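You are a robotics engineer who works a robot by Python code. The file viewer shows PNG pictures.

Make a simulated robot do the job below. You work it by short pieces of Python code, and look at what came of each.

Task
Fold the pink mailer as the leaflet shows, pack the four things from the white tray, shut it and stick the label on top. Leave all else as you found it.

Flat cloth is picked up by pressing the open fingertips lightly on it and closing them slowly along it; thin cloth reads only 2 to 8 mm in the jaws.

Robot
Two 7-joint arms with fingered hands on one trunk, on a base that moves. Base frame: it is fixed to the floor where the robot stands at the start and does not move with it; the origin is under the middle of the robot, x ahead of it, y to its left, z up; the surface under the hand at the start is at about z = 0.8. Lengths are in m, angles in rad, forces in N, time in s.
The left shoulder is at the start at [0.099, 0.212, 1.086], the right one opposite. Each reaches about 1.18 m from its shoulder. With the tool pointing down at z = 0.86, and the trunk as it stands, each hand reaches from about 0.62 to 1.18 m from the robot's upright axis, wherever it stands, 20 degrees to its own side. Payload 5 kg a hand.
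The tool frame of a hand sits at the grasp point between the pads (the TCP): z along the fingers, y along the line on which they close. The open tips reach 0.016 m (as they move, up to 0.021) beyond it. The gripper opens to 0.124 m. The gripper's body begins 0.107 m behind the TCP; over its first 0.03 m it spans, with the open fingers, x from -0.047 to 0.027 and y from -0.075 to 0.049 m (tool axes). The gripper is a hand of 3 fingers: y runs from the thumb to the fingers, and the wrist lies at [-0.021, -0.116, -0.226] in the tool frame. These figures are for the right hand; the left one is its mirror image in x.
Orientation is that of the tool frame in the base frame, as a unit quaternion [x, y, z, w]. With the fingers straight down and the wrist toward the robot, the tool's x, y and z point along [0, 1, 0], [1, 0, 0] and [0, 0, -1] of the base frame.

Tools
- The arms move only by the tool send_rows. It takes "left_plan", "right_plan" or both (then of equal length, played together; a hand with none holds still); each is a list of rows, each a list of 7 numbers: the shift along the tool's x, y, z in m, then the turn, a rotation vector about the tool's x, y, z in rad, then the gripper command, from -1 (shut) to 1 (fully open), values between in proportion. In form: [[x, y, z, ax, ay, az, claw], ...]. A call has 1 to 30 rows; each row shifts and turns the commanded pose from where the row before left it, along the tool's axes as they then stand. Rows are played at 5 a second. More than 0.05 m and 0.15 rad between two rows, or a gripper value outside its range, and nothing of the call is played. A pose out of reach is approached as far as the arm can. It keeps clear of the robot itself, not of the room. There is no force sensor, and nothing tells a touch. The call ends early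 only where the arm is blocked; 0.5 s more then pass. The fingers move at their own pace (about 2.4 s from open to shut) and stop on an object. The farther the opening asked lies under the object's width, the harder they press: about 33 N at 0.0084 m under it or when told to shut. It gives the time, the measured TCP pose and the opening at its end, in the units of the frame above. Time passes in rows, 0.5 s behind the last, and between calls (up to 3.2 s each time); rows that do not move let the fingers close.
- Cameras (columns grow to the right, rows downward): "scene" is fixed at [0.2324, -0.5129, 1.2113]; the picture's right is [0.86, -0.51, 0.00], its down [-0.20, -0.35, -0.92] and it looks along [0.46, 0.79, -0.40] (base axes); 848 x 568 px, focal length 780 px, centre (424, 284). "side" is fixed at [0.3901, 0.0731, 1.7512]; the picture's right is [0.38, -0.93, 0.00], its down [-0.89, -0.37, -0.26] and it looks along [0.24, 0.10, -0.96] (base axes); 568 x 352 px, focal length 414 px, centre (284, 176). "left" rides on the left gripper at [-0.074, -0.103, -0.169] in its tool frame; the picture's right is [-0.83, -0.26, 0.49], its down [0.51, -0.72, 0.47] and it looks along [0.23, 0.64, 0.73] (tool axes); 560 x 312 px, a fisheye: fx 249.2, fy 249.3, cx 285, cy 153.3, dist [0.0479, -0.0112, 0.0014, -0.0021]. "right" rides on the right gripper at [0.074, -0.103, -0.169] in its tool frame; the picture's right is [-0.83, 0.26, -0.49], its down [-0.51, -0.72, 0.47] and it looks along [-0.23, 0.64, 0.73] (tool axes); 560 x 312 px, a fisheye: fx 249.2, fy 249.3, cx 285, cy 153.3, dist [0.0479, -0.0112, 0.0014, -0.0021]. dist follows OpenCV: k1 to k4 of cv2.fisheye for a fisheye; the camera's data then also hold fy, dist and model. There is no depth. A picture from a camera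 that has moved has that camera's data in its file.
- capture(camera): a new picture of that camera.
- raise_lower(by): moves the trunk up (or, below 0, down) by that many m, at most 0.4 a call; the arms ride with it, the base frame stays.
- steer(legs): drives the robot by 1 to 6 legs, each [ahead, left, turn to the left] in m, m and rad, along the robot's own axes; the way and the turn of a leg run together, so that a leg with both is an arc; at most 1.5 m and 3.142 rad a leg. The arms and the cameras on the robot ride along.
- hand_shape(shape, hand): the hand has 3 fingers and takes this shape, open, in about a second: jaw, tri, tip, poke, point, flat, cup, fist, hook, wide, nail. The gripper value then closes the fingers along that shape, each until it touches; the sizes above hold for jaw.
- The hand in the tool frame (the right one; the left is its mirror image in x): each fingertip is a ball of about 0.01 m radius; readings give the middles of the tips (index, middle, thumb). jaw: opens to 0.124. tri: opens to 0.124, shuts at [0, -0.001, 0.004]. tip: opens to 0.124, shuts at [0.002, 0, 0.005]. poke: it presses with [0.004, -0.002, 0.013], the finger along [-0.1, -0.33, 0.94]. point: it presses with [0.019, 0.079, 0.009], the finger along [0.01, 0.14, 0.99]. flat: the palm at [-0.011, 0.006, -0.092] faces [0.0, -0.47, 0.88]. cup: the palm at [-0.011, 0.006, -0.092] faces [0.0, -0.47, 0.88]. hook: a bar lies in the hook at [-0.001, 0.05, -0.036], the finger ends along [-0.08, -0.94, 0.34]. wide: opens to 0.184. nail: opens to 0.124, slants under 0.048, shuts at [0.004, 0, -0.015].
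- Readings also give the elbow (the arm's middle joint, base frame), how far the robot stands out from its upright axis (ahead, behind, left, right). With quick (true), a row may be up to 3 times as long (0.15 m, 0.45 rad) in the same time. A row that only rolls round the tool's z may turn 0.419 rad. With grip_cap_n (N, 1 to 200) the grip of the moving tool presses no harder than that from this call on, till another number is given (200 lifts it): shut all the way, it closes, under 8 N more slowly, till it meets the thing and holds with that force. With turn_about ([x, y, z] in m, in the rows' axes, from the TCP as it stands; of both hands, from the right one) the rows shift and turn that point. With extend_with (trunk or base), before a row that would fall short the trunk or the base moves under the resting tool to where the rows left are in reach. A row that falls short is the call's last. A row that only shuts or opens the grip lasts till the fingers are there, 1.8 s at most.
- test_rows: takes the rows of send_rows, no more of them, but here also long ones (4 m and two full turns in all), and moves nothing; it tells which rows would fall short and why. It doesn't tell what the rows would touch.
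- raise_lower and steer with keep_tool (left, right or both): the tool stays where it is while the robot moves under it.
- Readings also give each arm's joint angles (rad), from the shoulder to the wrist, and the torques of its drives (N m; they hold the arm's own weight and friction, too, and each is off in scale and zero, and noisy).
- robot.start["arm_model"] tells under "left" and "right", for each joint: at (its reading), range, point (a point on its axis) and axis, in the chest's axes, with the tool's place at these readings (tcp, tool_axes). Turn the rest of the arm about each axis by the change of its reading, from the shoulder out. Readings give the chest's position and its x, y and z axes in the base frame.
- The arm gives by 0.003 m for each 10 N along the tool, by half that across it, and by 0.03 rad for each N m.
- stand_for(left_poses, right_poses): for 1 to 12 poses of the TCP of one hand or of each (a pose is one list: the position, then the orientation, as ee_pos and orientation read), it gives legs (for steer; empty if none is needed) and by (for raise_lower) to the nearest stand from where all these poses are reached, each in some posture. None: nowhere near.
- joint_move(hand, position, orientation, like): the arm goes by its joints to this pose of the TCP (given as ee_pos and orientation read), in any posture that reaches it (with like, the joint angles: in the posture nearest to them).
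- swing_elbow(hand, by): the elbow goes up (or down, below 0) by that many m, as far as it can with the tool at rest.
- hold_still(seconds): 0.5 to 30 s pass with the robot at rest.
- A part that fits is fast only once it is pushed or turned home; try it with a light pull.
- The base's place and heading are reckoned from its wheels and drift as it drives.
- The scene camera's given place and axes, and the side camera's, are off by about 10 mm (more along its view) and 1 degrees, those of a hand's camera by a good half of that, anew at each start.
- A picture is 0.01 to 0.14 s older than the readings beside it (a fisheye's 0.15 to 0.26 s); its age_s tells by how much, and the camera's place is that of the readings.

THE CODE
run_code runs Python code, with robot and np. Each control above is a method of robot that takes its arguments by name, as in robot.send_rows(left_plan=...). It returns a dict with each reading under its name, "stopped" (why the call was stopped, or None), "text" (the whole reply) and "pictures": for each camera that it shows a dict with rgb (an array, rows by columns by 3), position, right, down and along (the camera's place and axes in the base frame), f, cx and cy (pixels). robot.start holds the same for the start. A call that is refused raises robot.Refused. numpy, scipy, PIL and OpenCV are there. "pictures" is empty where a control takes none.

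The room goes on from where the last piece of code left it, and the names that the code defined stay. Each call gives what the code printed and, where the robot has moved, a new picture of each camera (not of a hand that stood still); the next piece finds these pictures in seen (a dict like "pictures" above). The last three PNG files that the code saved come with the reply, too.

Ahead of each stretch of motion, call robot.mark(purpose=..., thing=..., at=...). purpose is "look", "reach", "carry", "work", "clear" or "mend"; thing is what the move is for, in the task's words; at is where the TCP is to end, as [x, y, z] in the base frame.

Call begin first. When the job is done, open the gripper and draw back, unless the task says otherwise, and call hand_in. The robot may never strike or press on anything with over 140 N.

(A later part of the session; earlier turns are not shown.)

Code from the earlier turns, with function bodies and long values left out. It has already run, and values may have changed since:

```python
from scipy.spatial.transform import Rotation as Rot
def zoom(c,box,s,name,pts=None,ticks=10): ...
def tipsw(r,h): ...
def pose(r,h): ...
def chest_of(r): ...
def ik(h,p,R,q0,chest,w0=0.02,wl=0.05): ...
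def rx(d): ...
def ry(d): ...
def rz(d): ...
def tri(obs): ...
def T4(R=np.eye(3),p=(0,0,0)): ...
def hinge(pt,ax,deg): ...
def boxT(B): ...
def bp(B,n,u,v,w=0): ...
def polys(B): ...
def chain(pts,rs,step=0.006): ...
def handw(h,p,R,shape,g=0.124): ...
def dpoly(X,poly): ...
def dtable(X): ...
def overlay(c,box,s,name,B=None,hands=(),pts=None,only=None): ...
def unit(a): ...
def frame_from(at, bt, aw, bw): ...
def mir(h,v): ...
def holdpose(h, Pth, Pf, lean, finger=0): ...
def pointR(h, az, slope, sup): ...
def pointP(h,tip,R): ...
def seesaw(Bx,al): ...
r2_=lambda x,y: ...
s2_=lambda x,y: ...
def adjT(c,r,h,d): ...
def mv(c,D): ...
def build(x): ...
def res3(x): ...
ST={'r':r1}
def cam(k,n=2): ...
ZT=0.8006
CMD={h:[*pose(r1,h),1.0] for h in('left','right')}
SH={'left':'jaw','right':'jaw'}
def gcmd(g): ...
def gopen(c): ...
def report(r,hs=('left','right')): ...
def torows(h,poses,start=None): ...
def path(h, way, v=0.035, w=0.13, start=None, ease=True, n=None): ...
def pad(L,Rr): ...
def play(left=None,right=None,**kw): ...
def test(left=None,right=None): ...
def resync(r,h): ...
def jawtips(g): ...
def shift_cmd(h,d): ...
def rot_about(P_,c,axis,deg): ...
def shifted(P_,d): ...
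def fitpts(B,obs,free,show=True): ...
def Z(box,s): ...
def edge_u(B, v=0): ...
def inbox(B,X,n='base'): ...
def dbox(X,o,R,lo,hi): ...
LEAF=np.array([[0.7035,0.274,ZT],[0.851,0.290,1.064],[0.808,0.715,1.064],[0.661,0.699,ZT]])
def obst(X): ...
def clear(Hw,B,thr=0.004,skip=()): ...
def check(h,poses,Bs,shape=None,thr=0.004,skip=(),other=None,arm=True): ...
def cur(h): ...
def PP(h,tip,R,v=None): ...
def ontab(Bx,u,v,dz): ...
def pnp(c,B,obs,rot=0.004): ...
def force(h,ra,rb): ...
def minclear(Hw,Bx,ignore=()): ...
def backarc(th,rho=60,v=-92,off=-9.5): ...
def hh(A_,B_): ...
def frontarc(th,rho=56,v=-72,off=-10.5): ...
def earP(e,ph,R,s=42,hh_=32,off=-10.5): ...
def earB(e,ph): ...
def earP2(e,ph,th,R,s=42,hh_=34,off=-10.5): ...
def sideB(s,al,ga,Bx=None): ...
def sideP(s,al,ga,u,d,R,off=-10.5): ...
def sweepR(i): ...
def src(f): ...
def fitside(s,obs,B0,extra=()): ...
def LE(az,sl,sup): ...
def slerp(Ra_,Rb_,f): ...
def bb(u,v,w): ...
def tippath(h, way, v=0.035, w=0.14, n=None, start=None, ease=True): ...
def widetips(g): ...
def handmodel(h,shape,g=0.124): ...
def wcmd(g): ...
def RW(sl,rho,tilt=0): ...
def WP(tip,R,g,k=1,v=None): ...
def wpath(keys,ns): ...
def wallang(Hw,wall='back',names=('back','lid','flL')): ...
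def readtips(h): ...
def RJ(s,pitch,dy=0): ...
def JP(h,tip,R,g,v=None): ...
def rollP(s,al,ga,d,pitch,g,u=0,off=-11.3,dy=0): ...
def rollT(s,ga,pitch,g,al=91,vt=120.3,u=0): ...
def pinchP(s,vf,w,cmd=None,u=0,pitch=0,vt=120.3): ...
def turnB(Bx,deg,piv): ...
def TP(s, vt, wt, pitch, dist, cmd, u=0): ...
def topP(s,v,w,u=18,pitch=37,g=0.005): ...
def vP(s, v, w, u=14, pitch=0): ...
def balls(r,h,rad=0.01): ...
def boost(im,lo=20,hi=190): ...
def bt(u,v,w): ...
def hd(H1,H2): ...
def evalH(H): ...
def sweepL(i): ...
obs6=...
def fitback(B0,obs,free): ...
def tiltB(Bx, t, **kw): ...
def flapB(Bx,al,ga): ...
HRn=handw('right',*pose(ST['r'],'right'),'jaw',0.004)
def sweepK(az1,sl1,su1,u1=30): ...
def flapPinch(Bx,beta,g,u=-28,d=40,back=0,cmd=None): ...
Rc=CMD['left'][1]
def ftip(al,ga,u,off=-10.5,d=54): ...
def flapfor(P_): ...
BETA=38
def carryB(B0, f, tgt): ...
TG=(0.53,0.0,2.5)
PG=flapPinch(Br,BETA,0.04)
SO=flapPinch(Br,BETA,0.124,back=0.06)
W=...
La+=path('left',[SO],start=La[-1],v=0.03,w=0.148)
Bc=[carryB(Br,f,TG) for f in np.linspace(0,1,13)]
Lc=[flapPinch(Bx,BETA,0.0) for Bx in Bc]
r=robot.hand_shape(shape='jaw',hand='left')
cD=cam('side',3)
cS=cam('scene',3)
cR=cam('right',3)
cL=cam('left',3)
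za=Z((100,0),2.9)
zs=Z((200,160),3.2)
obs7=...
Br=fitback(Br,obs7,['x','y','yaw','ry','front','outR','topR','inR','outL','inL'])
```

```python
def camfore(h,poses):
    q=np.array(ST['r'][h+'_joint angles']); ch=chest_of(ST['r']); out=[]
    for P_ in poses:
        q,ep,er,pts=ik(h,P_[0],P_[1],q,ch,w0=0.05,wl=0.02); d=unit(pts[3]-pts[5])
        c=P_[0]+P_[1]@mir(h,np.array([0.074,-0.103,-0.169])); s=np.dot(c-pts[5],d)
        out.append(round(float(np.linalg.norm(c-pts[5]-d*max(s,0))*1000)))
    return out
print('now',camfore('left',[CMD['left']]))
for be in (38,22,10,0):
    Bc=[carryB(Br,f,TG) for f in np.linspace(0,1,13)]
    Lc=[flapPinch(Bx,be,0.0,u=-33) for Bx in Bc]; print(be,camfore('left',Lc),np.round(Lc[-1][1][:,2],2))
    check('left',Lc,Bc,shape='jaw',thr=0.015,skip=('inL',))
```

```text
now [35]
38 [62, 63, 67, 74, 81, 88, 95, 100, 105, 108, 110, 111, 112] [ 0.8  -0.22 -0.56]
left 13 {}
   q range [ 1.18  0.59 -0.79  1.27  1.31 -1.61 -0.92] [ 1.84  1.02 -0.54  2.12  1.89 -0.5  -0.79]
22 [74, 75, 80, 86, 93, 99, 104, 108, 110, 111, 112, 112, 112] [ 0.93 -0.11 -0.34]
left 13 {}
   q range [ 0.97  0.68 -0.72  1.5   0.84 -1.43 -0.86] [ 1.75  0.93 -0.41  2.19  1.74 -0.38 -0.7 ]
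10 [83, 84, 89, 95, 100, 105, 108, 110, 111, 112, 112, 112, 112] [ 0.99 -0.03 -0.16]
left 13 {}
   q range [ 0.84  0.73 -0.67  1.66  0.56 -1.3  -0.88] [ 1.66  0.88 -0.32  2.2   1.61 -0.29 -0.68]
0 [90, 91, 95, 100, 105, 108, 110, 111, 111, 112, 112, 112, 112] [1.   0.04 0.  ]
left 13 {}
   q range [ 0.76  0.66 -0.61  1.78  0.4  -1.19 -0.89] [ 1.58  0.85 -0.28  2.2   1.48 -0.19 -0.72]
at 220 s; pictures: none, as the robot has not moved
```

```python
BETA=20
fp=lambda Bx,g,back=0,cmd=None: flapPinch(Bx,BETA,g,u=-33,d=38,back=back,cmd=cmd)
Lg=path('left',[fp(Br,0.06,0.05)+(0.015,),fp(Br,0.03)+(0.014,)],w=0.09)
Lg+= [fp(Br,0.012),fp(Br,0.0),fp(Br,0.0),fp(Br,0.0),fp(Br,0.0)]
print(len(Lg),camfore('left',Lg)); check('left',Lg[:-4],Br,thr=0.008,other=HRn)
Bc=[carryB(Br,f,TG) for f in np.linspace(0,1,13)]
B=dict(Bc[-1])
robot.mark(purpose='mend',thing='pink mailer (take it by the left flap to stand it up)',at=Lg[-1][0].tolist())
r=play(left=Lg,grip_cap_n=30)
print(np.round(inbox(Br,tipsw(r,'left'),'inL'),1))
cD=cam('side',2); cS=cam('scene',2); cR=cam('right',2)
overlay(cD,(255,140,400,335),5.4,'b.png',Br); overlay(cS,(200,130,520,480),3,'c.png',Br)
```

```text
15 [40, 49, 57, 66, 73, 77, 78, 79, 79, 80, 80, 80, 80, 80, 80]
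left 11 {'index/inL': (4.0, 10), 'middle/inL': (5.0, 10), 'thumb/inL': (5.0, 10)}
   q range [ 1.79  0.51 -0.86  1.14  1.79 -1.79 -0.97] [ 1.99  0.74 -0.79  1.55  1.87 -1.34 -0.83]
left p [0.544  0.149  0.9342] err mm [ 0.8 -0.7 -2.3] deg [-0.3 -0.1 -0.2] w 0.0044 q [ 1.73  0.7  -0.72  1.54  1.73 -1.4  -0.87] tq [39.38, 6.52, 20.43, 7.17, 0.92, 1.31, 0.05]
t 224.6 stopped None chest [-0.1956, 0.0008, 1.0985]
[[-35.7 216.5   8.4]
 [-26.7 236.9   8.8]
 [-33.4 223.9  -8.5]]
at 225 s; pictures: scene, left, side, b.png, c.png
```

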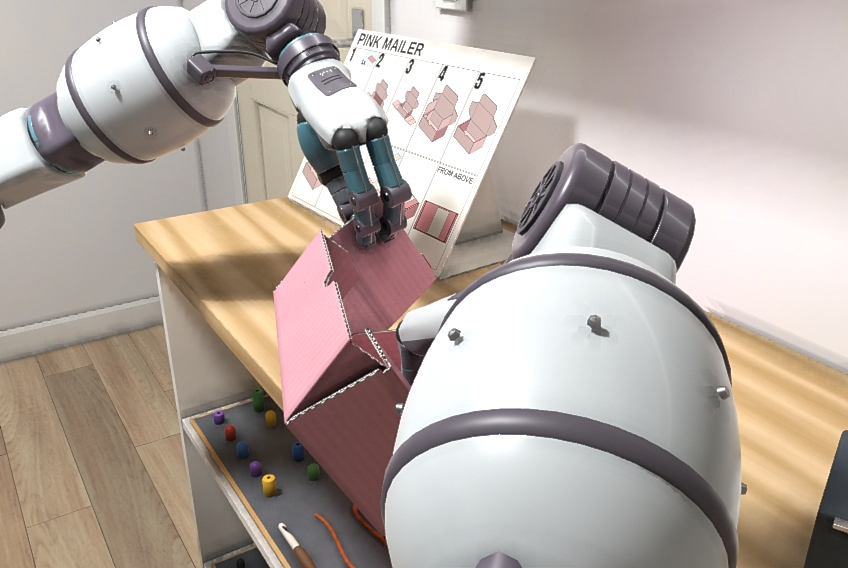

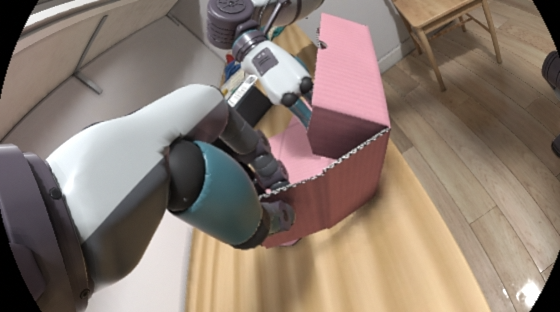

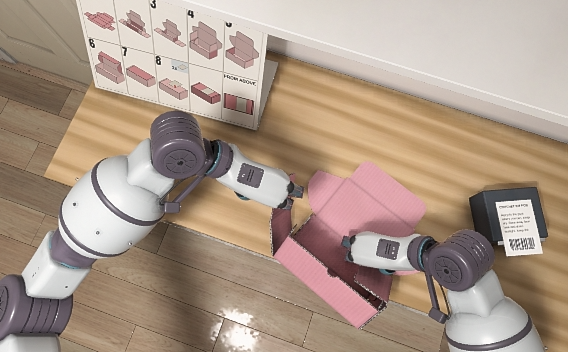

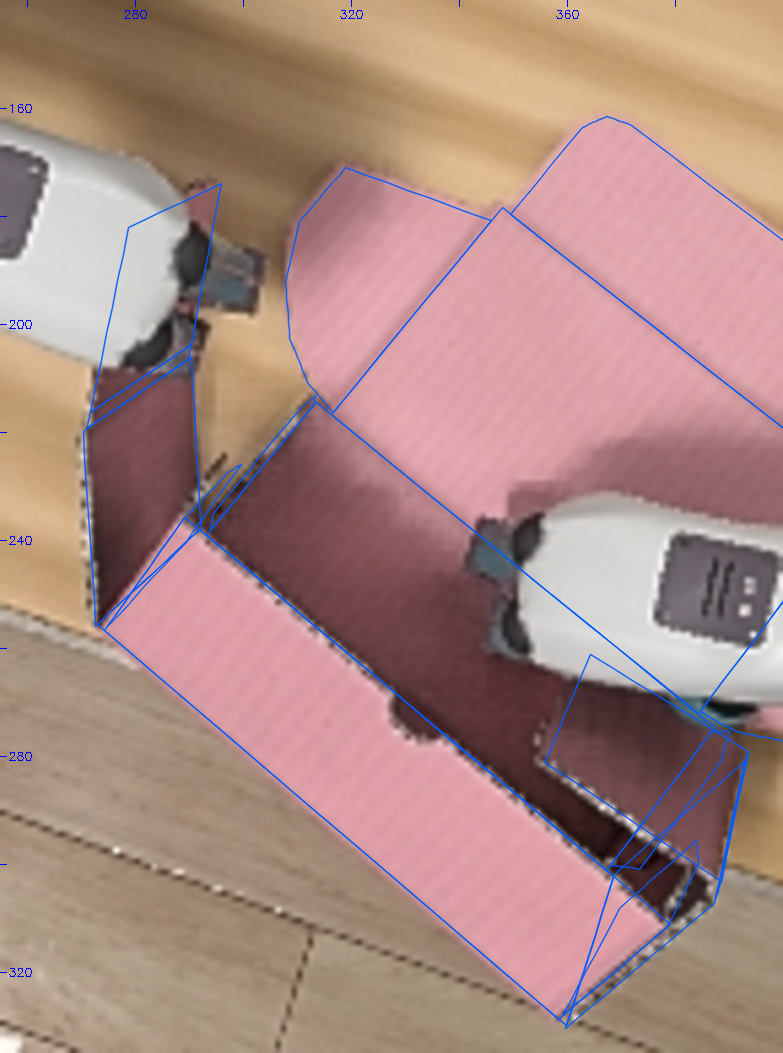

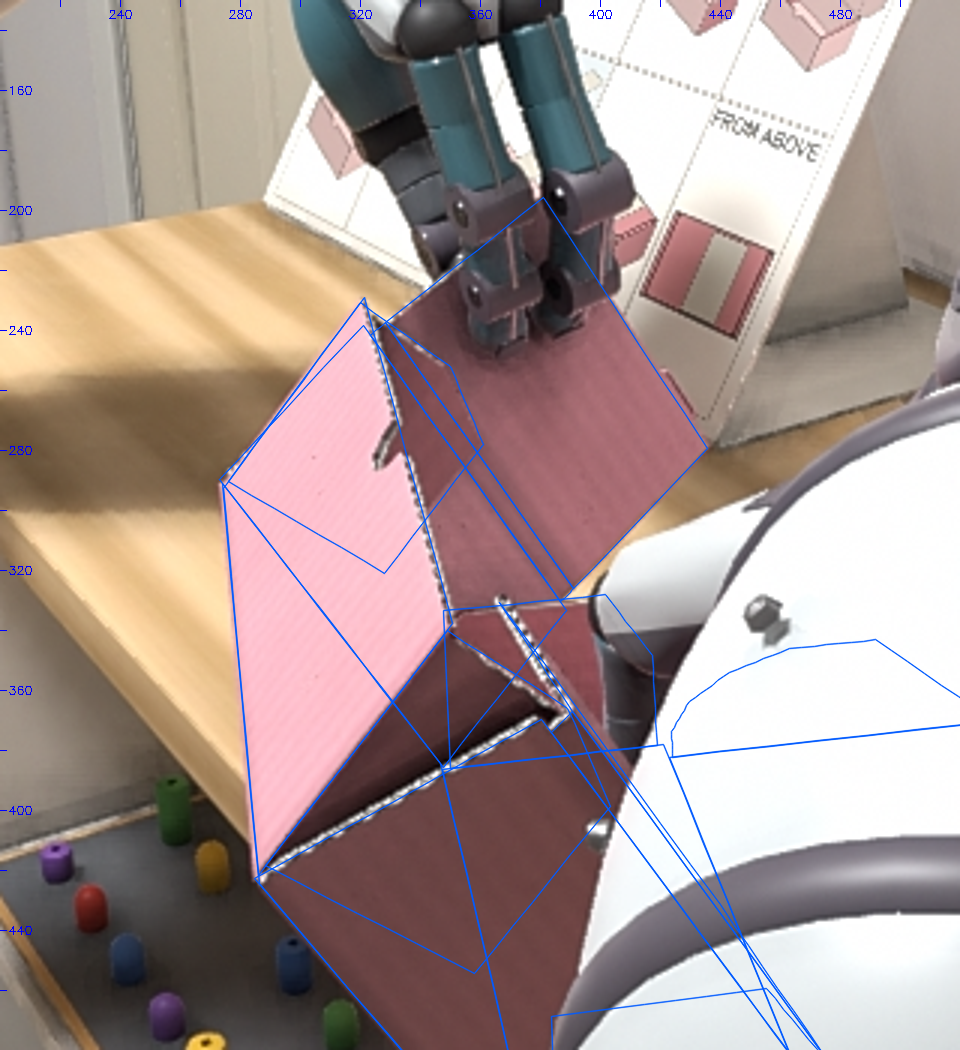

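```python
fs=np.r_[0.03,0.09,np.linspace(0.17,0.92,10),0.97,1.0]
Bc=[carryB(Br,f,TG) for f in fs]; B=dict(Bc[-1])
Lc=[fp(Bx,0.0) for Bx in Bc]; Lc=[(p+np.array([0,0,0.002]),R,g) for p,R,g in Lc]
p,R=pose(ST['r'],'right'); R=CMD['right'][1]
SOR=JP('right',bb(15,-66,190),RJ('R',20),0.042)
Ra=path('right',[(p+np.array([0.002,0,0.012]),R,gcmd(0.004),0.015),(p+np.array([0.012,0,0.09]),R,gcmd(0.006),0.035),(p+np.array([0.02,-0.005,0.17]),slerp(R,SOR[1],0.4),gcmd(0.02),0.04),SOR+(0.02,)])
print(len(Ra)); k=7
Ls=[tuple(CMD['left'])]*k+Lc; Bsq=[Br]*k+Bc; Ls,Rs=pad(Ls,Ra)
check('right',Rs[1:],Bsq[1:],thr=0.015,other=[handw('left',P_[0],P_[1],'jaw',0.004) for P_ in Ls[1:]],skip=('lid','back'))
check('right',Rs[4:],Bsq[4:],thr=0.02,arm=False)
print(max(np.linalg.norm(x[:3]) for x in np.array(torows('left',Ls))),max(np.linalg.norm(x[3:6]) for x in np.array(torows('left',Ls))))
```

```text
9
right 20 {'index/table': (10.0, 0), 'index/inR': (1.5, 1), 'middle/table': (10.2, 0), 'thumb/table': (9.6, 0), 'thumb/inR': (1.9, 0)}
   q range [ 1.79  0.59 -1.03  1.36  1.72 -1.47 -0.92] [ 1.95  0.62 -0.84  1.51  2.01 -1.38 -0.8 ]
right 17 {}
0.013371396061115266 0.11152215122411849
at 225 s; pictures: none, as the robot has not moved
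```

```python
Ra=path('right',[(p+np.array([0.002,0,0.008]),R,gcmd(0.004),0.015),(p+np.array([0.016,-0.002,0.045]),R,gcmd(0.004),0.03),(p+np.array([0.025,-0.005,0.17]),slerp(R,SOR[1],0.4),gcmd(0.02),0.04),SOR+(0.02,)])
Ls,Rs=pad([tuple(CMD['left'])]*7+Lc,Ra)
robot.mark(purpose='mend',thing='pink mailer (stand it on its base again)',at=Ls[-1][0].tolist())
r=play(left=Ls,right=Rs)
cD=cam('side',3); cS=cam('scene',3); cR=cam('right',3); cL=cam('left',3)
overlay(cD,(220,110,450,320),4.6,'b.png',B); overlay(cS,(230,100,700,540),2.3,'c.png',B)
```

```text
left p [0.4856 0.1725 0.8977] err mm [ 1.4  1.3 -2.2] deg [-0.2  0.3  0.2] w 0.0025 q [ 0.97  0.93 -0.43  2.2   0.72 -0.34 -0.7 ] tq [21.28, 21.2, 18.72, 8.95, -0.07, 2.06, 0.06]
right p [ 0.5462 -0.0975  0.9844] err mm [ 1.  -1.3 -1.4] deg [ 0.  -0.   0.2] w 0.0391 q [ 1.86  0.61 -0.81  1.37  1.97 -1.45 -0.91] tq [65.08, 5.04, 16.18, 7.16, 1.14, 0.71, 0.03]
t 230.2 stopped None chest [-0.1917, -0.0011, 1.0965]
at 230 s; pictures: scene, right, left, side, b.png, c.png
```

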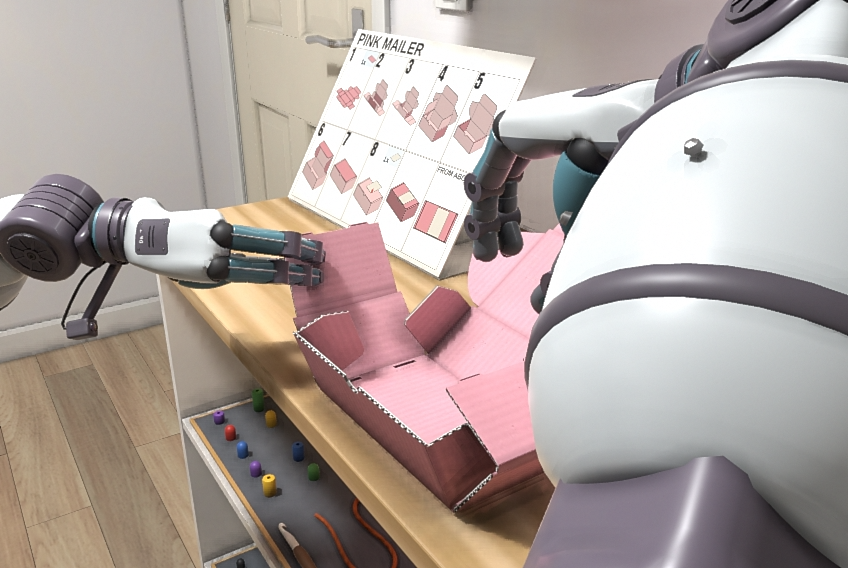

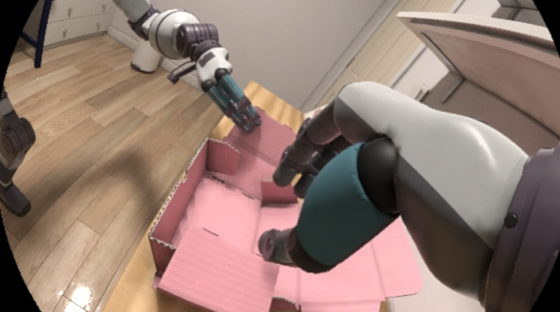

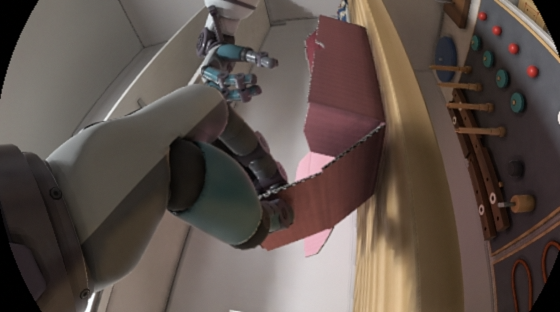

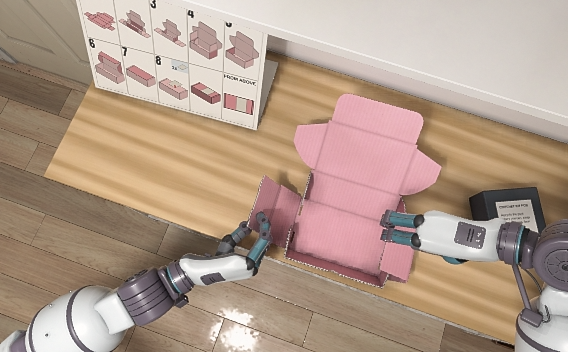

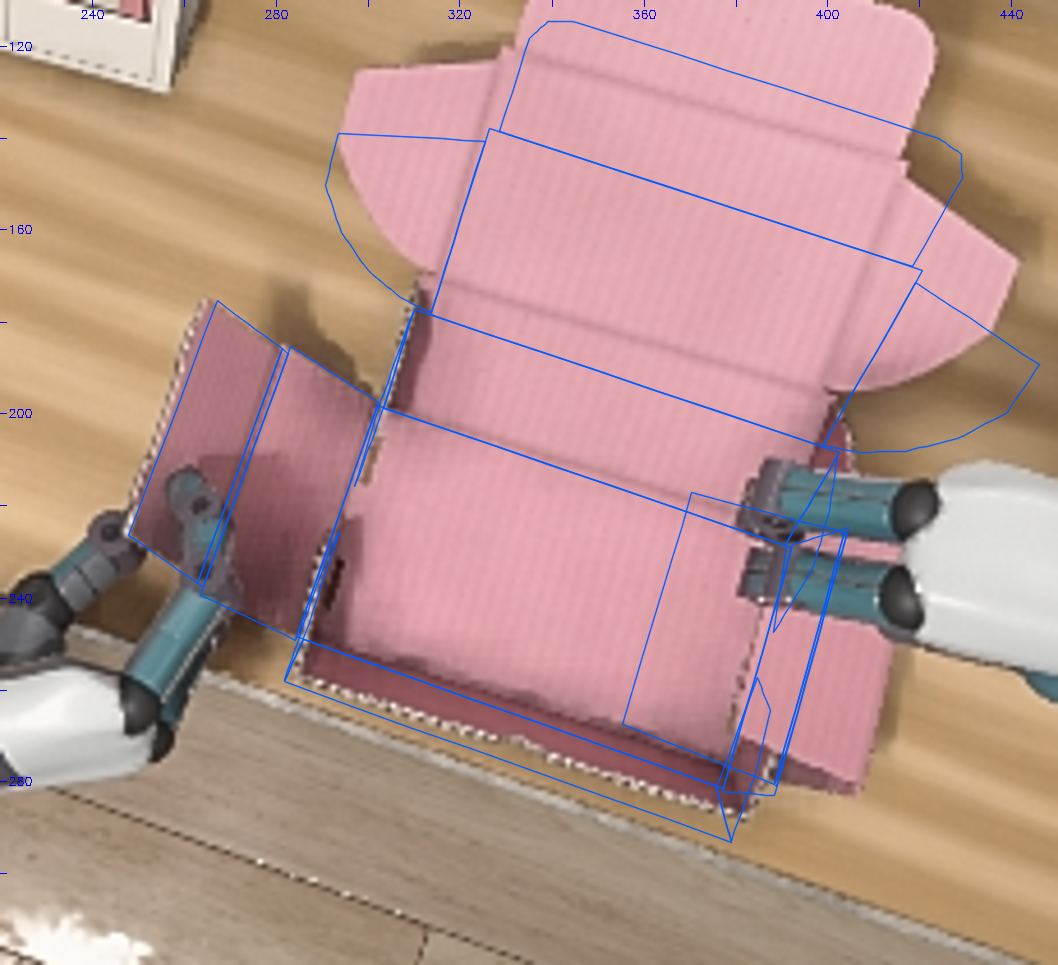

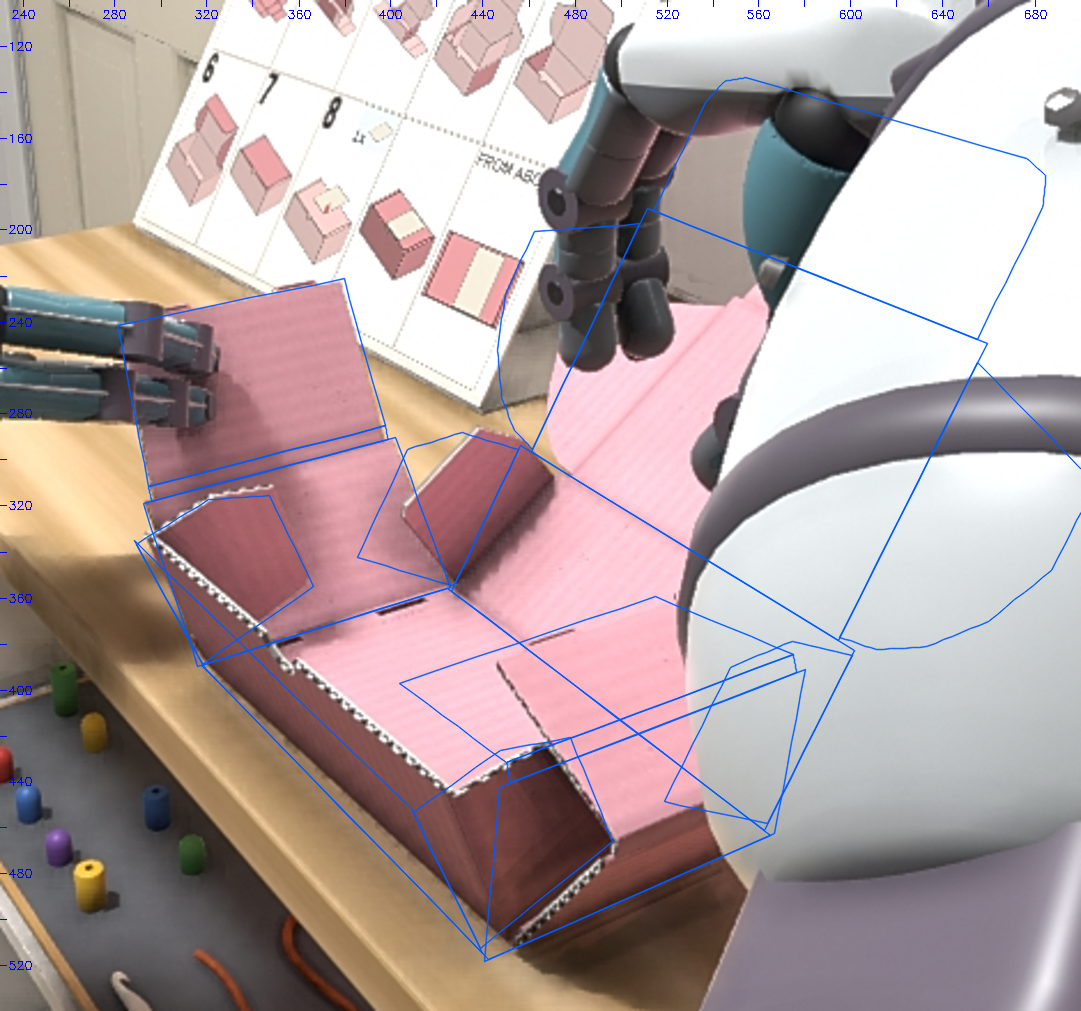

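```python
zb=Z((220,110),4.6); zs=Z((230,100),2.3)
obs8=[(cD,'flL',(224,160.5),zb(357,72)),(cD,'flR',(224,-160.5),zb(1019,262)),(cD,'lid',(253.5,-96.7),zb(908,163)),(cD,'lid',(134.7,-96.7),zb(828,392)),(cD,'inL',(55.5,258.5),zb(207,300)),(cD,'outL',(63,182),zb(290,347)),(cD,'front',(-134.5,105),zb(293,675)),(cD,'front',(-134.5,-105),zb(742,818)),(cD,'inR',(-59,-188.5),zb(858,782)),(cD,'inR',(-55.5,-258.5),zb(735,737)),(cD,'base',(-32.3,102),zb(332,585)),
(cS,'front',(-134.5,105),zs(150,538)),(cS,'front',(-134.5,-105),zs(453,795)),(cS,'outR',(-63,-108.5),zs(517,942)),(cS,'outR',(-63,-182),zs(612,860)),(cS,'inR',(-59,-188.5),zs(614,845)),(cS,'inR',(-55.5,-258.5),zs(498,664)),(cS,'inL',(55.5,258.5),zs(344,280)),(cS,'base',(32.3,102),zs(402,606)),(cS,'ebL',(116,162.5),zs(478,428)),(cS,'ebL',(64,162.5),zs(404,512)),(cS,'back',(134.7,105),zs(555,475)),(cS,'efL',(-116,162.5),zs(274,487))]
B=fitpts(dict(B,back=40,outR=50),obs8,['x','y','z','yaw','rx','ry','back','lid','front','outR','topR','inR','outL','inL','efL','ebL'])
overlay(cD,(220,80,450,320),4.3,'b.png',B); overlay(cR,(120,80,440,312),3.3,'a.png',B)
```

```text
{'x': 0.5363, 'y': -0.0009, 'z': 0.8033, 'yaw': 4.8, 'rx': -0.3, 'ry': 1.1, 'back': 36.0, 'lid': 4.4, 'front': 68.8, 'outR': 53.6, 'topR': 72.3, 'inR': 30.5, 'outL': 50.8, 'inL': -2.8, 'efL': 85.7, 'ebL': 94.1} res [0.6 0.7 0.1 1.9 1.1 1.  0.6 1.7 0.4 1.9 0.9 1.9 1.7 2.1 2.6 2.1 0.2 1.1 1.4 1.1 1.8 2.2 0.6]
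at 230 s; pictures: b.png, a.png
```

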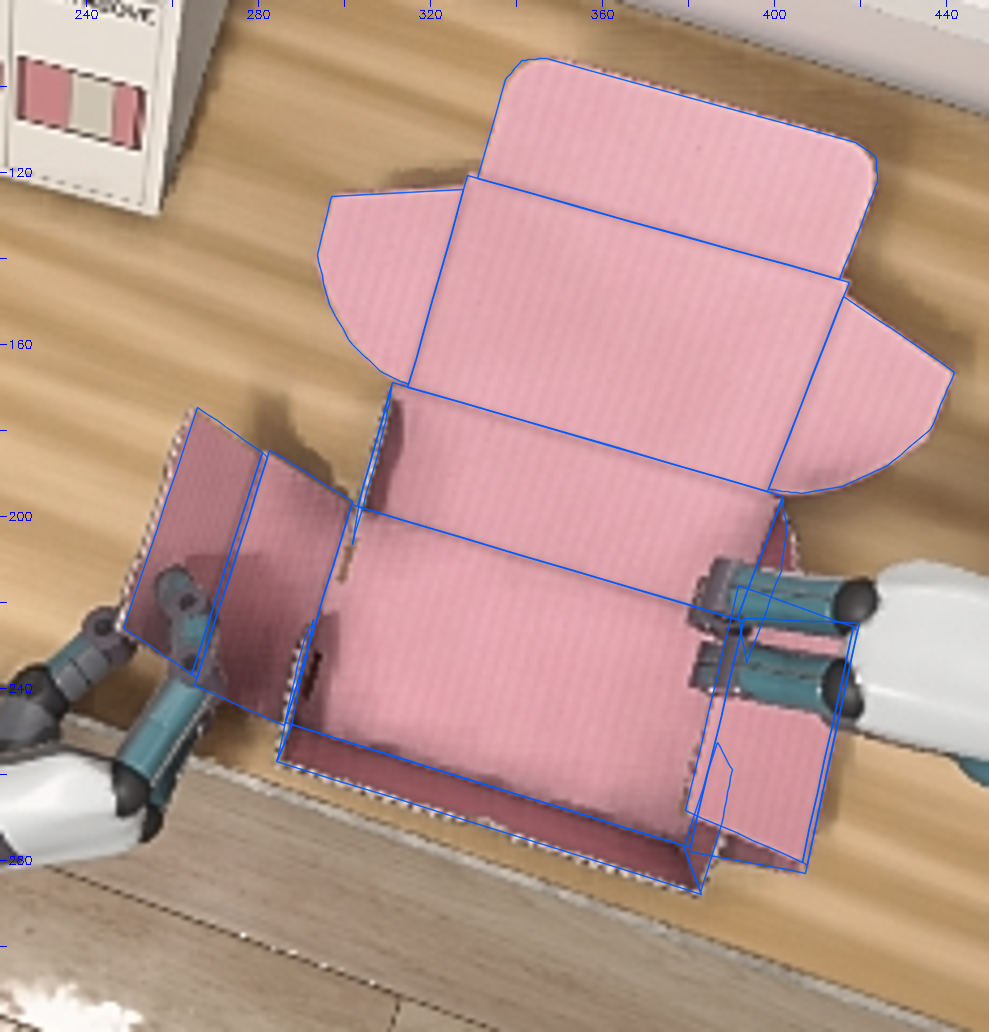

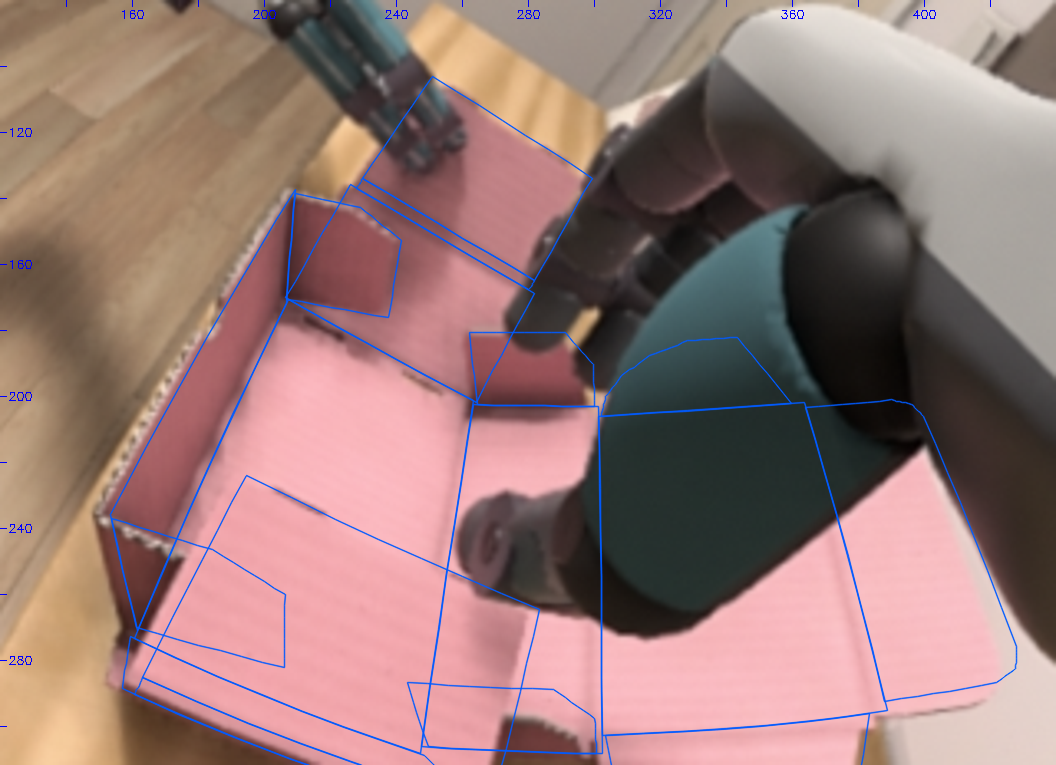

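```python
Bh=dict(B); B=dict(B,z=ZT+0.0012,rx=0,ry=0,back=37,lid=2,topR=51,inR=52,topL=7,inL=7,efR=90,ebR=90)
def earPinch(th,lean,g,h=45,s=41,dr=0,back=0,pitch=6,ph=92,cmd=None):
    Bx=dict(B,back=th,ebL=ph); c=bp(Bx,'ebL',61.3+h,105+s); o=bb(61.3,inbox(B,c)[1],0); c=c-unit(c-o)*dr
    R=rz(B['yaw'])@ry(-lean)@rz(-B['yaw'])@RJ('L',pitch)
    return (c-R@np.array([0.003,0,0.0045])-R[:,2]*back,R,gcmd(g) if cmd is None else cmd),Bx
E0=earPinch(37,2,0.03,ph=94)[0]; print(np.round(inbox(B,E0[0]+(jawtips(0.03)*[-1,1,1])@E0[1].T),1), 'turn',np.degrees(Rot.from_matrix(CMD['left'][1].T@E0[1]).magnitude()))
EQ=[earPinch(th,ln,0.0,dr=dr,ph=ph) for th,ln,dr,ph in ((38,2,0.004,94),(44,5,0.006,93),(53,10,0.006,92),(63,15,0.006,91),(73,20,0.006,90),(82,24,0.006,90),(89,27,0.006,90),(93,28,0.006,90))]
check('left',[E0],B,thr=0.012); check('left',[q[0] for q in EQ],[q[1] for q in EQ],thr=0.012,skip=('ebL',)); print(camfore('left',[E0]+[q[0] for q in EQ]))
def hairP(s,al,ga,dt,pitch,g,u=-2):
    # jaw pose from the thumb on the outer wall, dt from its foot
    sg=1 if s=='L' else -1; Bx=sideB(s,al,ga); R=RJ(s,pitch); t=bp(Bx,'out'+s,u,sg*(108.5+dt),-11.5)
    P_=(t-R@jawtips(g)[2],R,gcmd(g)); return P_,Bx
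for a in ((53.6,103,64,42,0.056),(62,103,62,37,0.054),(72,103,60,30,0.051),(82,103,56,24,0.047),(90,104,52,20,0.043)):
    P_,Bx=hairP('R',*a); f=P_[0]+P_[1]@jawtips(a[4])[:2].mean(0); q=inbox(Bx,f,'inR'); print(a,'d',round(-q[1]-188.5,1),'off',round(q[2],1),np.round(inbox(B,f),1),clear(handw('right',P_[0],P_[1],'jaw',a[4]),dict(Bx,back=91),0.012,skip=('inR','outR','topR')))
print(rollT('R',106,19,0.042)[2])
```

```text
[[ 61.6  77.7  61.4]
 [ 85.5  76.9  62.6]
 [ 69.7 127.5  57. ]] turn 69.65753174258697
left 1 {'thumb/outL': (10.8, 0)}
   q range [ 1.7   0.45 -0.62  1.3   1.47 -1.58 -0.89] [ 1.7   0.45 -0.62  1.3   1.47 -1.58 -0.89]
left 8 {'thumb/outL': (6.0, 7), 'thumb/topL': (10.6, 7), 'thumb/inL': (10.9, 7), 'palm/inL': (11.3, 7)}
   q range [ 1.46  0.45 -0.62  1.31  1.26 -1.57 -0.93] [ 1.69  0.63 -0.6   1.8   1.47 -1.25 -0.89]
[63, 64, 67, 71, 76, 80, 83, 86, 87]
(53.6, 103, 64, 42, 0.056) d 59.4 off -7.1 [  2.  -98.7  95.5] {}
(62, 103, 62, 37, 0.054) d 56.5 off -8.6 [  2.  -88.1  93.8] {}
(72, 103, 60, 30, 0.051) d 52.7 off -9.0 [  2.  -75.9  88.9] {}
(82, 103, 56, 24, 0.047) d 47.8 off -7.6 [  2.  -65.9  80.9] {'thumb/ebR': 11.7}
(90, 104, 52, 20, 0.043) d 42.8 off -6.4 [  2.  -60.3  73.3] {'thumb/efR': 10.9, 'thumb/ebR': 4.3}
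39.21239313130742
at 230 s; pictures: none, as the robot has not moved
```

```python
r=ST['r']
def earPP(th,lean,g,**k): return earPinch(th,lean,g,pitch=3,**k)
E0=earPP(37,12,0.028,ph=94)[0]; E1=earPP(37,14,0.032,ph=94,back=0.06)[0]
Pl=tuple(CMD['left']); T=boxT(Bh)['inL']; D=T[:3,1]
La=[(Pl[0],Pl[1],gcmd(0.028))]*2
La+=path('left',[(Pl[0]+D*0.058,slerp(Pl[1],E0[1],0.08),gcmd(0.032),0.025),(bb(10,150,168),slerp(Pl[1],E0[1],0.5),gcmd(0.032),0.03),E1+(0.025,),E0+(0.018,)],start=La[-1],w=0.14)
print(len(La)); check('left',La[3:],Bh,thr=0.008); print(camfore('left',La))
G0=0.058; R0=RJ('R',42)
f0=bp(Bh,'inR',-3,-(188.5+58),-11); PR0=JP('right',f0,R0,G0)
print('thumb vs outer',np.round(inbox(Bh,PR0[0]+R0@jawtips(G0)[2],'outR'),1))
Ra=path('right',[(PR0[0]+np.array([0,-0.004,0.03]),slerp(CMD['right'][1],R0,0.85),gcmd(G0+0.004),0.03),PR0+(0.014,)],w=0.1)
print(len(Ra)); check('right',Ra,Bh,thr=0.012)
HRg=handw('right',PR0[0],PR0[1],'jaw',G0)
print([ (th,clear(HRg,dict(Bh,back=th,lid=ld),0.02,skip=('inR','outR','topR'))) for th,ld in ((60,0),(80,0),(92,0),(92,4))])
```

```text
16
left 13 {}
   q range [ 1.06  0.59 -0.86  1.45  0.85 -1.38 -0.89] [ 1.82  1.07 -0.44  2.21  1.53 -0.39 -0.69]
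[112, 112, 112, 112, 112, 111, 109, 105, 100, 94, 87, 80, 80, 80, 80, 81]
thumb vs outer [  -6.  -174.1  -12.9]
7
right 7 {'thumb/outR': (-0.9, 5), 'thumb/topR': (-0.6, 5), 'thumb/inR': (2.5, 4), 'index/inR': (-0.9, 6), 'middle/inR': (-0.1, 6)}
   q range [ 1.55  0.6  -0.78  1.27  2.   -1.44 -1.23] [ 1.82  0.63 -0.6   1.37  2.2  -1.41 -0.94]
[(60, {'index/efR': 17.3}), (80, {'index/efR': 17.3}), (92, {'index/efR': 17.3}), (92, {'index/efR': 17.3})]
at 230 s; pictures: none, as the robot has not moved
```

```python
Ra=path('right',[(PR0[0]+np.array([0,-0.014,0.03]),slerp(CMD['right'][1],R0,0.85),gcmd(G0+0.006),0.03),(PR0[0]+np.array([0,-0.005,0.008]),R0,gcmd(G0+0.004),0.014),(PR0[0]+np.array([0,0,0.002]),R0,gcmd(G0),0.008)],w=0.1)
check('right',Ra,Bh,thr=0.006)
robot.mark(purpose='mend',thing='back wall of the pink mailer (take it by its left ear)',at=E0[0].tolist())
r=play(left=[Pl]*(len(Ra)-1)+La,right=Ra)
cD=cam('side',3); cS=cam('scene',3); cR=cam('right',3); cL=cam('left',3)
overlay(cD,(220,80,450,320),4.3,'b.png',B); overlay(cL,(150,60,450,312),3.5,'a.png',B); overlay(cS,(260,200,640,540),2.8,'c.png',B)
```

```text
right 7 {'thumb/outR': (0.2, 6), 'thumb/topR': (0.3, 6), 'index/inR': (0.9, 6), 'middle/inR': (1.7, 6)}
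   q range [ 1.55  0.6  -0.78  1.27  2.01 -1.44 -1.23] [ 1.82  0.64 -0.6   1.37  2.2  -1.42 -0.94]
left p [0.5986 0.108  0.8646] err mm [ 2.4  1.1 -0.7] deg [-0.   0.3 -0.2] w 0.0289 q [ 1.76  0.58 -0.84  1.44  1.52 -1.35 -0.9 ] tq [42.03, 5.02, 19.97, 7.71, 0.55, 1.21, 0.04]
right p [ 0.5432 -0.1309  0.8803] err mm [ 0.9  1.  -1. ] deg [ 0.1  0.1 -0.3] w 0.0569 q [ 1.57  0.62 -0.64  1.26  2.23 -1.41 -1.25] tq [60.68, 10.8, 15.64, 10.48, 1.42, 0.53, 0.03]
t 235.1 stopped None chest [-0.1916, -0.0012, 1.0961]
at 235 s; pictures: scene, right, left, side, b.png, a.png, c.png
```

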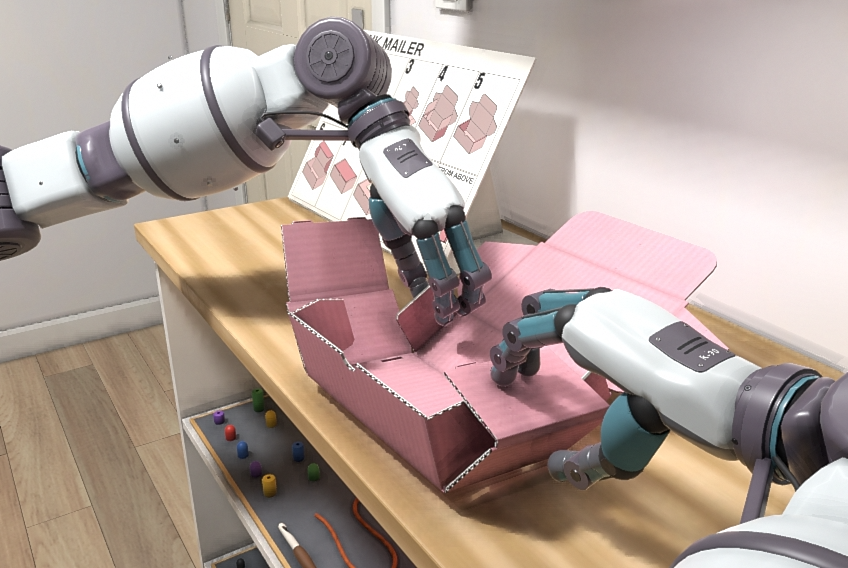

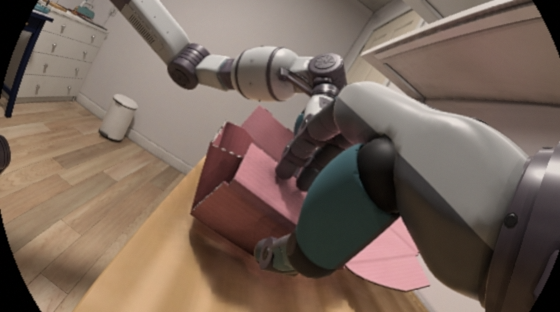

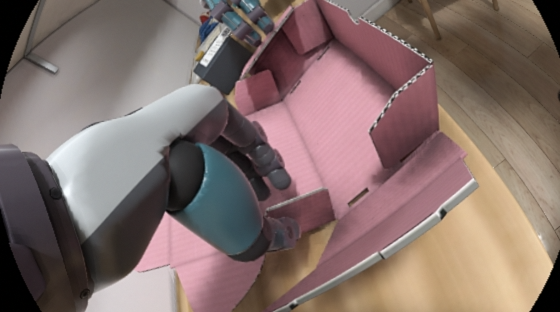

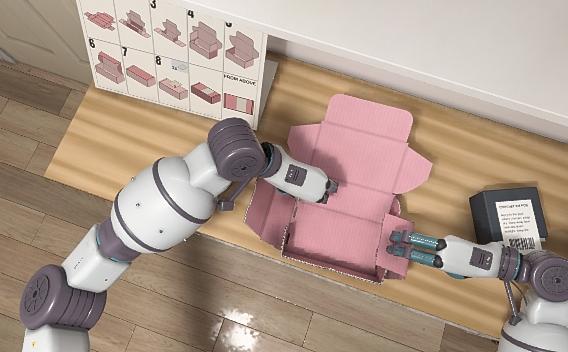

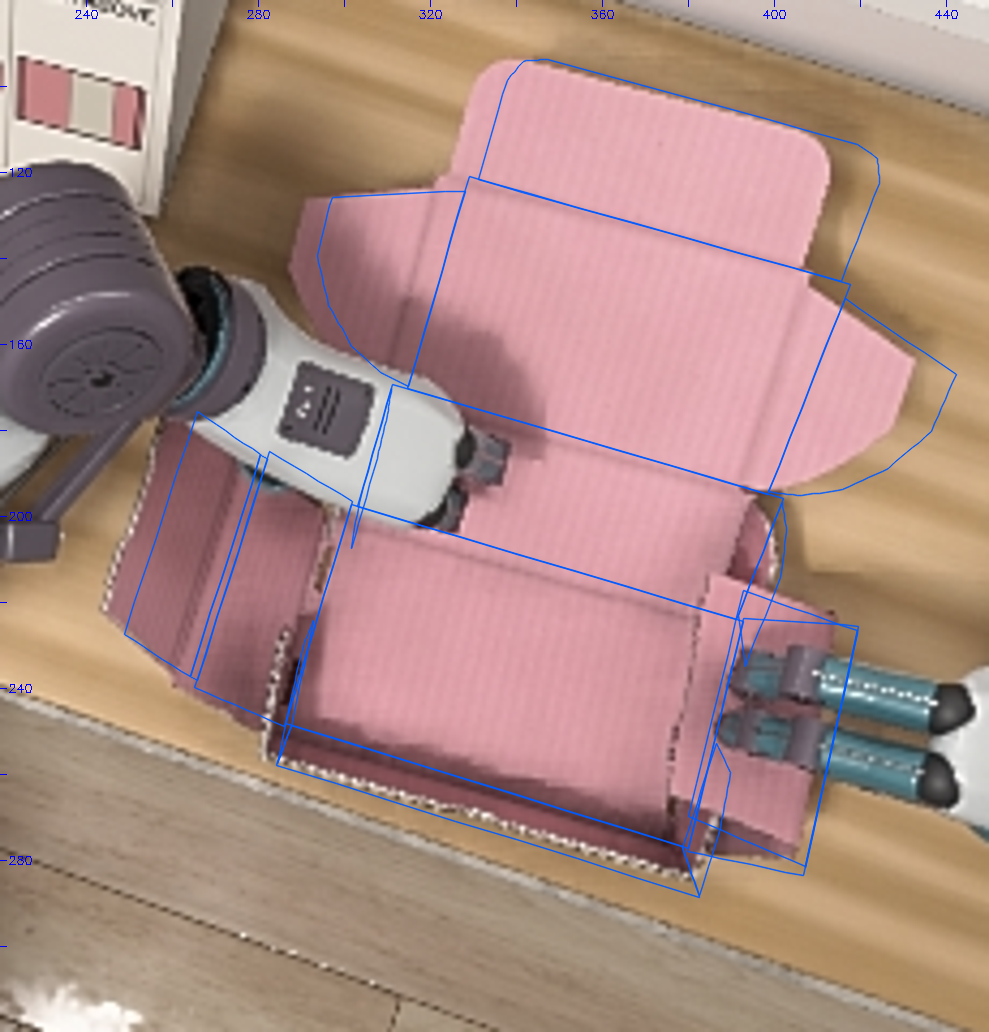

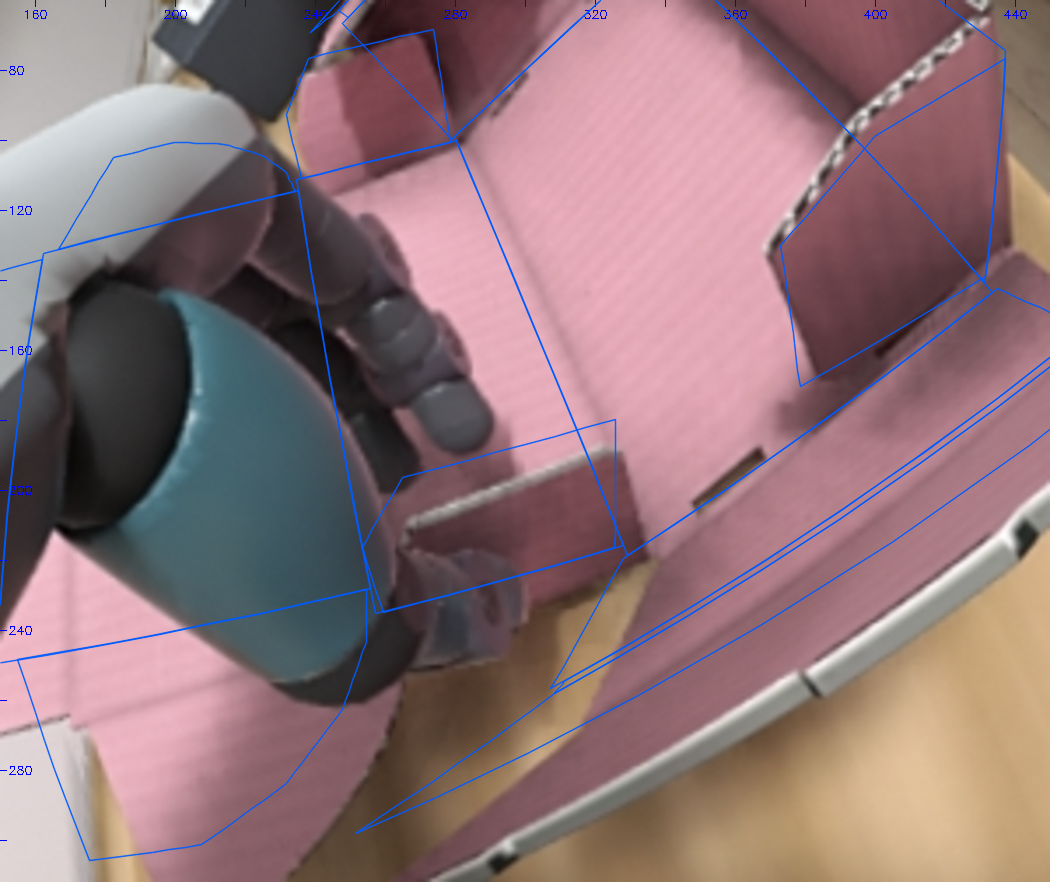

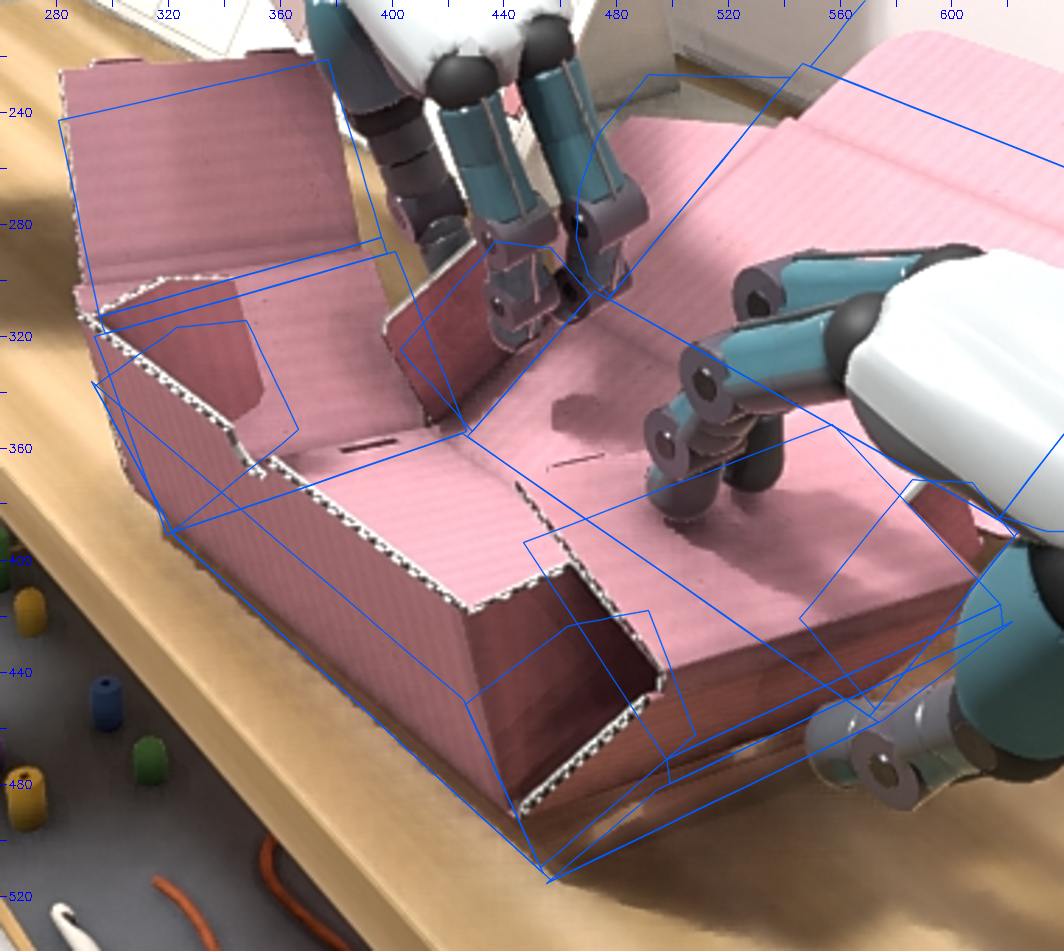

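```python
zb=Z((220,80),4.3); zs=Z((260,200),2.8); za=Z((150,60),3.5)
obs9=[(cD,'flL',(224,160.5),zb(305,198)),(cD,'flR',(224,-160.5),zb(914,357)),(cD,'lid',(253.5,-96.7),zb(810,282)),(cD,'lid',(253.5,96.7),zb(440,178)),(cD,'lid',(134.7,-96.7),zb(743,490)),(cD,'inL',(-55.5,258.5),zb(104,611)),(cD,'front',(-134.5,105),zb(266,757)),(cD,'front',(-134.5,-105),zb(694,877)),(cD,'inR',(-55.5,-258.5),zb(672,795)),(cD,'inR',(55.5,-258.5),zb(711,574)),
(cS,'front',(-134.5,105),zs(82,318)),(cS,'front',(-134.5,-105),zs(470,610)),(cS,'outR',(-63,-108.5),zs(520,815)),(cS,'outR',(-63,-182),zs(652,697)),(cS,'inR',(-59,-188.5),zs(664,675)),(cS,'inR',(-55.5,-258.5),zs(517,483)),(cS,'inL',(-55.5,258.5),zs(60,70)),(cS,'base',(32.3,102),zs(368,446)),(cS,'ebL',(64,162.5),zs(383,325)),(cS,'ebL',(64,105),zs(428,422)),(cS,'flL',(224,160.5),zs(627,118)),(cS,'lid',(253.5,96.7),zs(790,121)),
(cL,'ebL',(64,162.5),za(618,447)),(cL,'ebL',(116,162.5),za(408,525)),(cL,'base',(32.3,102),za(729,481))]
Bh=fitpts(dict(Bh,ry=7),obs9,['x','y','z','yaw','rx','ry','back','lid','front','outR','topR','inR','outL','ebL'])
for q in ((61.3,105),(61.3,-105),(-61.3,0)): print(np.round(bp(Bh,'base',*q)-[0,0,ZT],4))
r=ST['r']; print(np.round(inbox(Bh,tipsw(r,'left'),'ebL'),1)); print(np.round(inbox(Bh,tipsw(r,'right'),'inR'),1)); print(np.round(inbox(Bh,tipsw(r,'right')[2],'outR'),1))
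```

```text
{'x': 0.5282, 'y': 0.0073, 'z': 0.8111, 'yaw': 6.3, 'rx': 0.1, 'ry': 7.8, 'back': 34.1, 'lid': 1.8, 'front': 69.6, 'outR': 55.5, 'topR': 43.6, 'inR': 64.6, 'outL': 50.4, 'ebL': 93.7} res [0.6 0.3 2.8 0.7 0.8 0.6 0.8 1.1 0.7 0.7 1.4 0.9 2.2 1.  1.5 0.4 1.  0.5 0.9 2.3 2.  1.1 1.6 1.  2.1]
[0.577  0.1184 0.0023]
[ 0.6001 -0.0903  0.0021]
[0.4678 0.0006 0.0189]
[[ 96.5 152.9  34.2]
 [120.8 146.4  33.9]
 [106.1 145.7 -15.1]]
[[ -20.4 -235.7   -9.5]
 [   3.  -235.3  -13. ]
 [  -5.6 -165.9   21.3]]
[  -5.6 -173.5  -23.7]
at 235 s; pictures: none, as the robot has not moved
```

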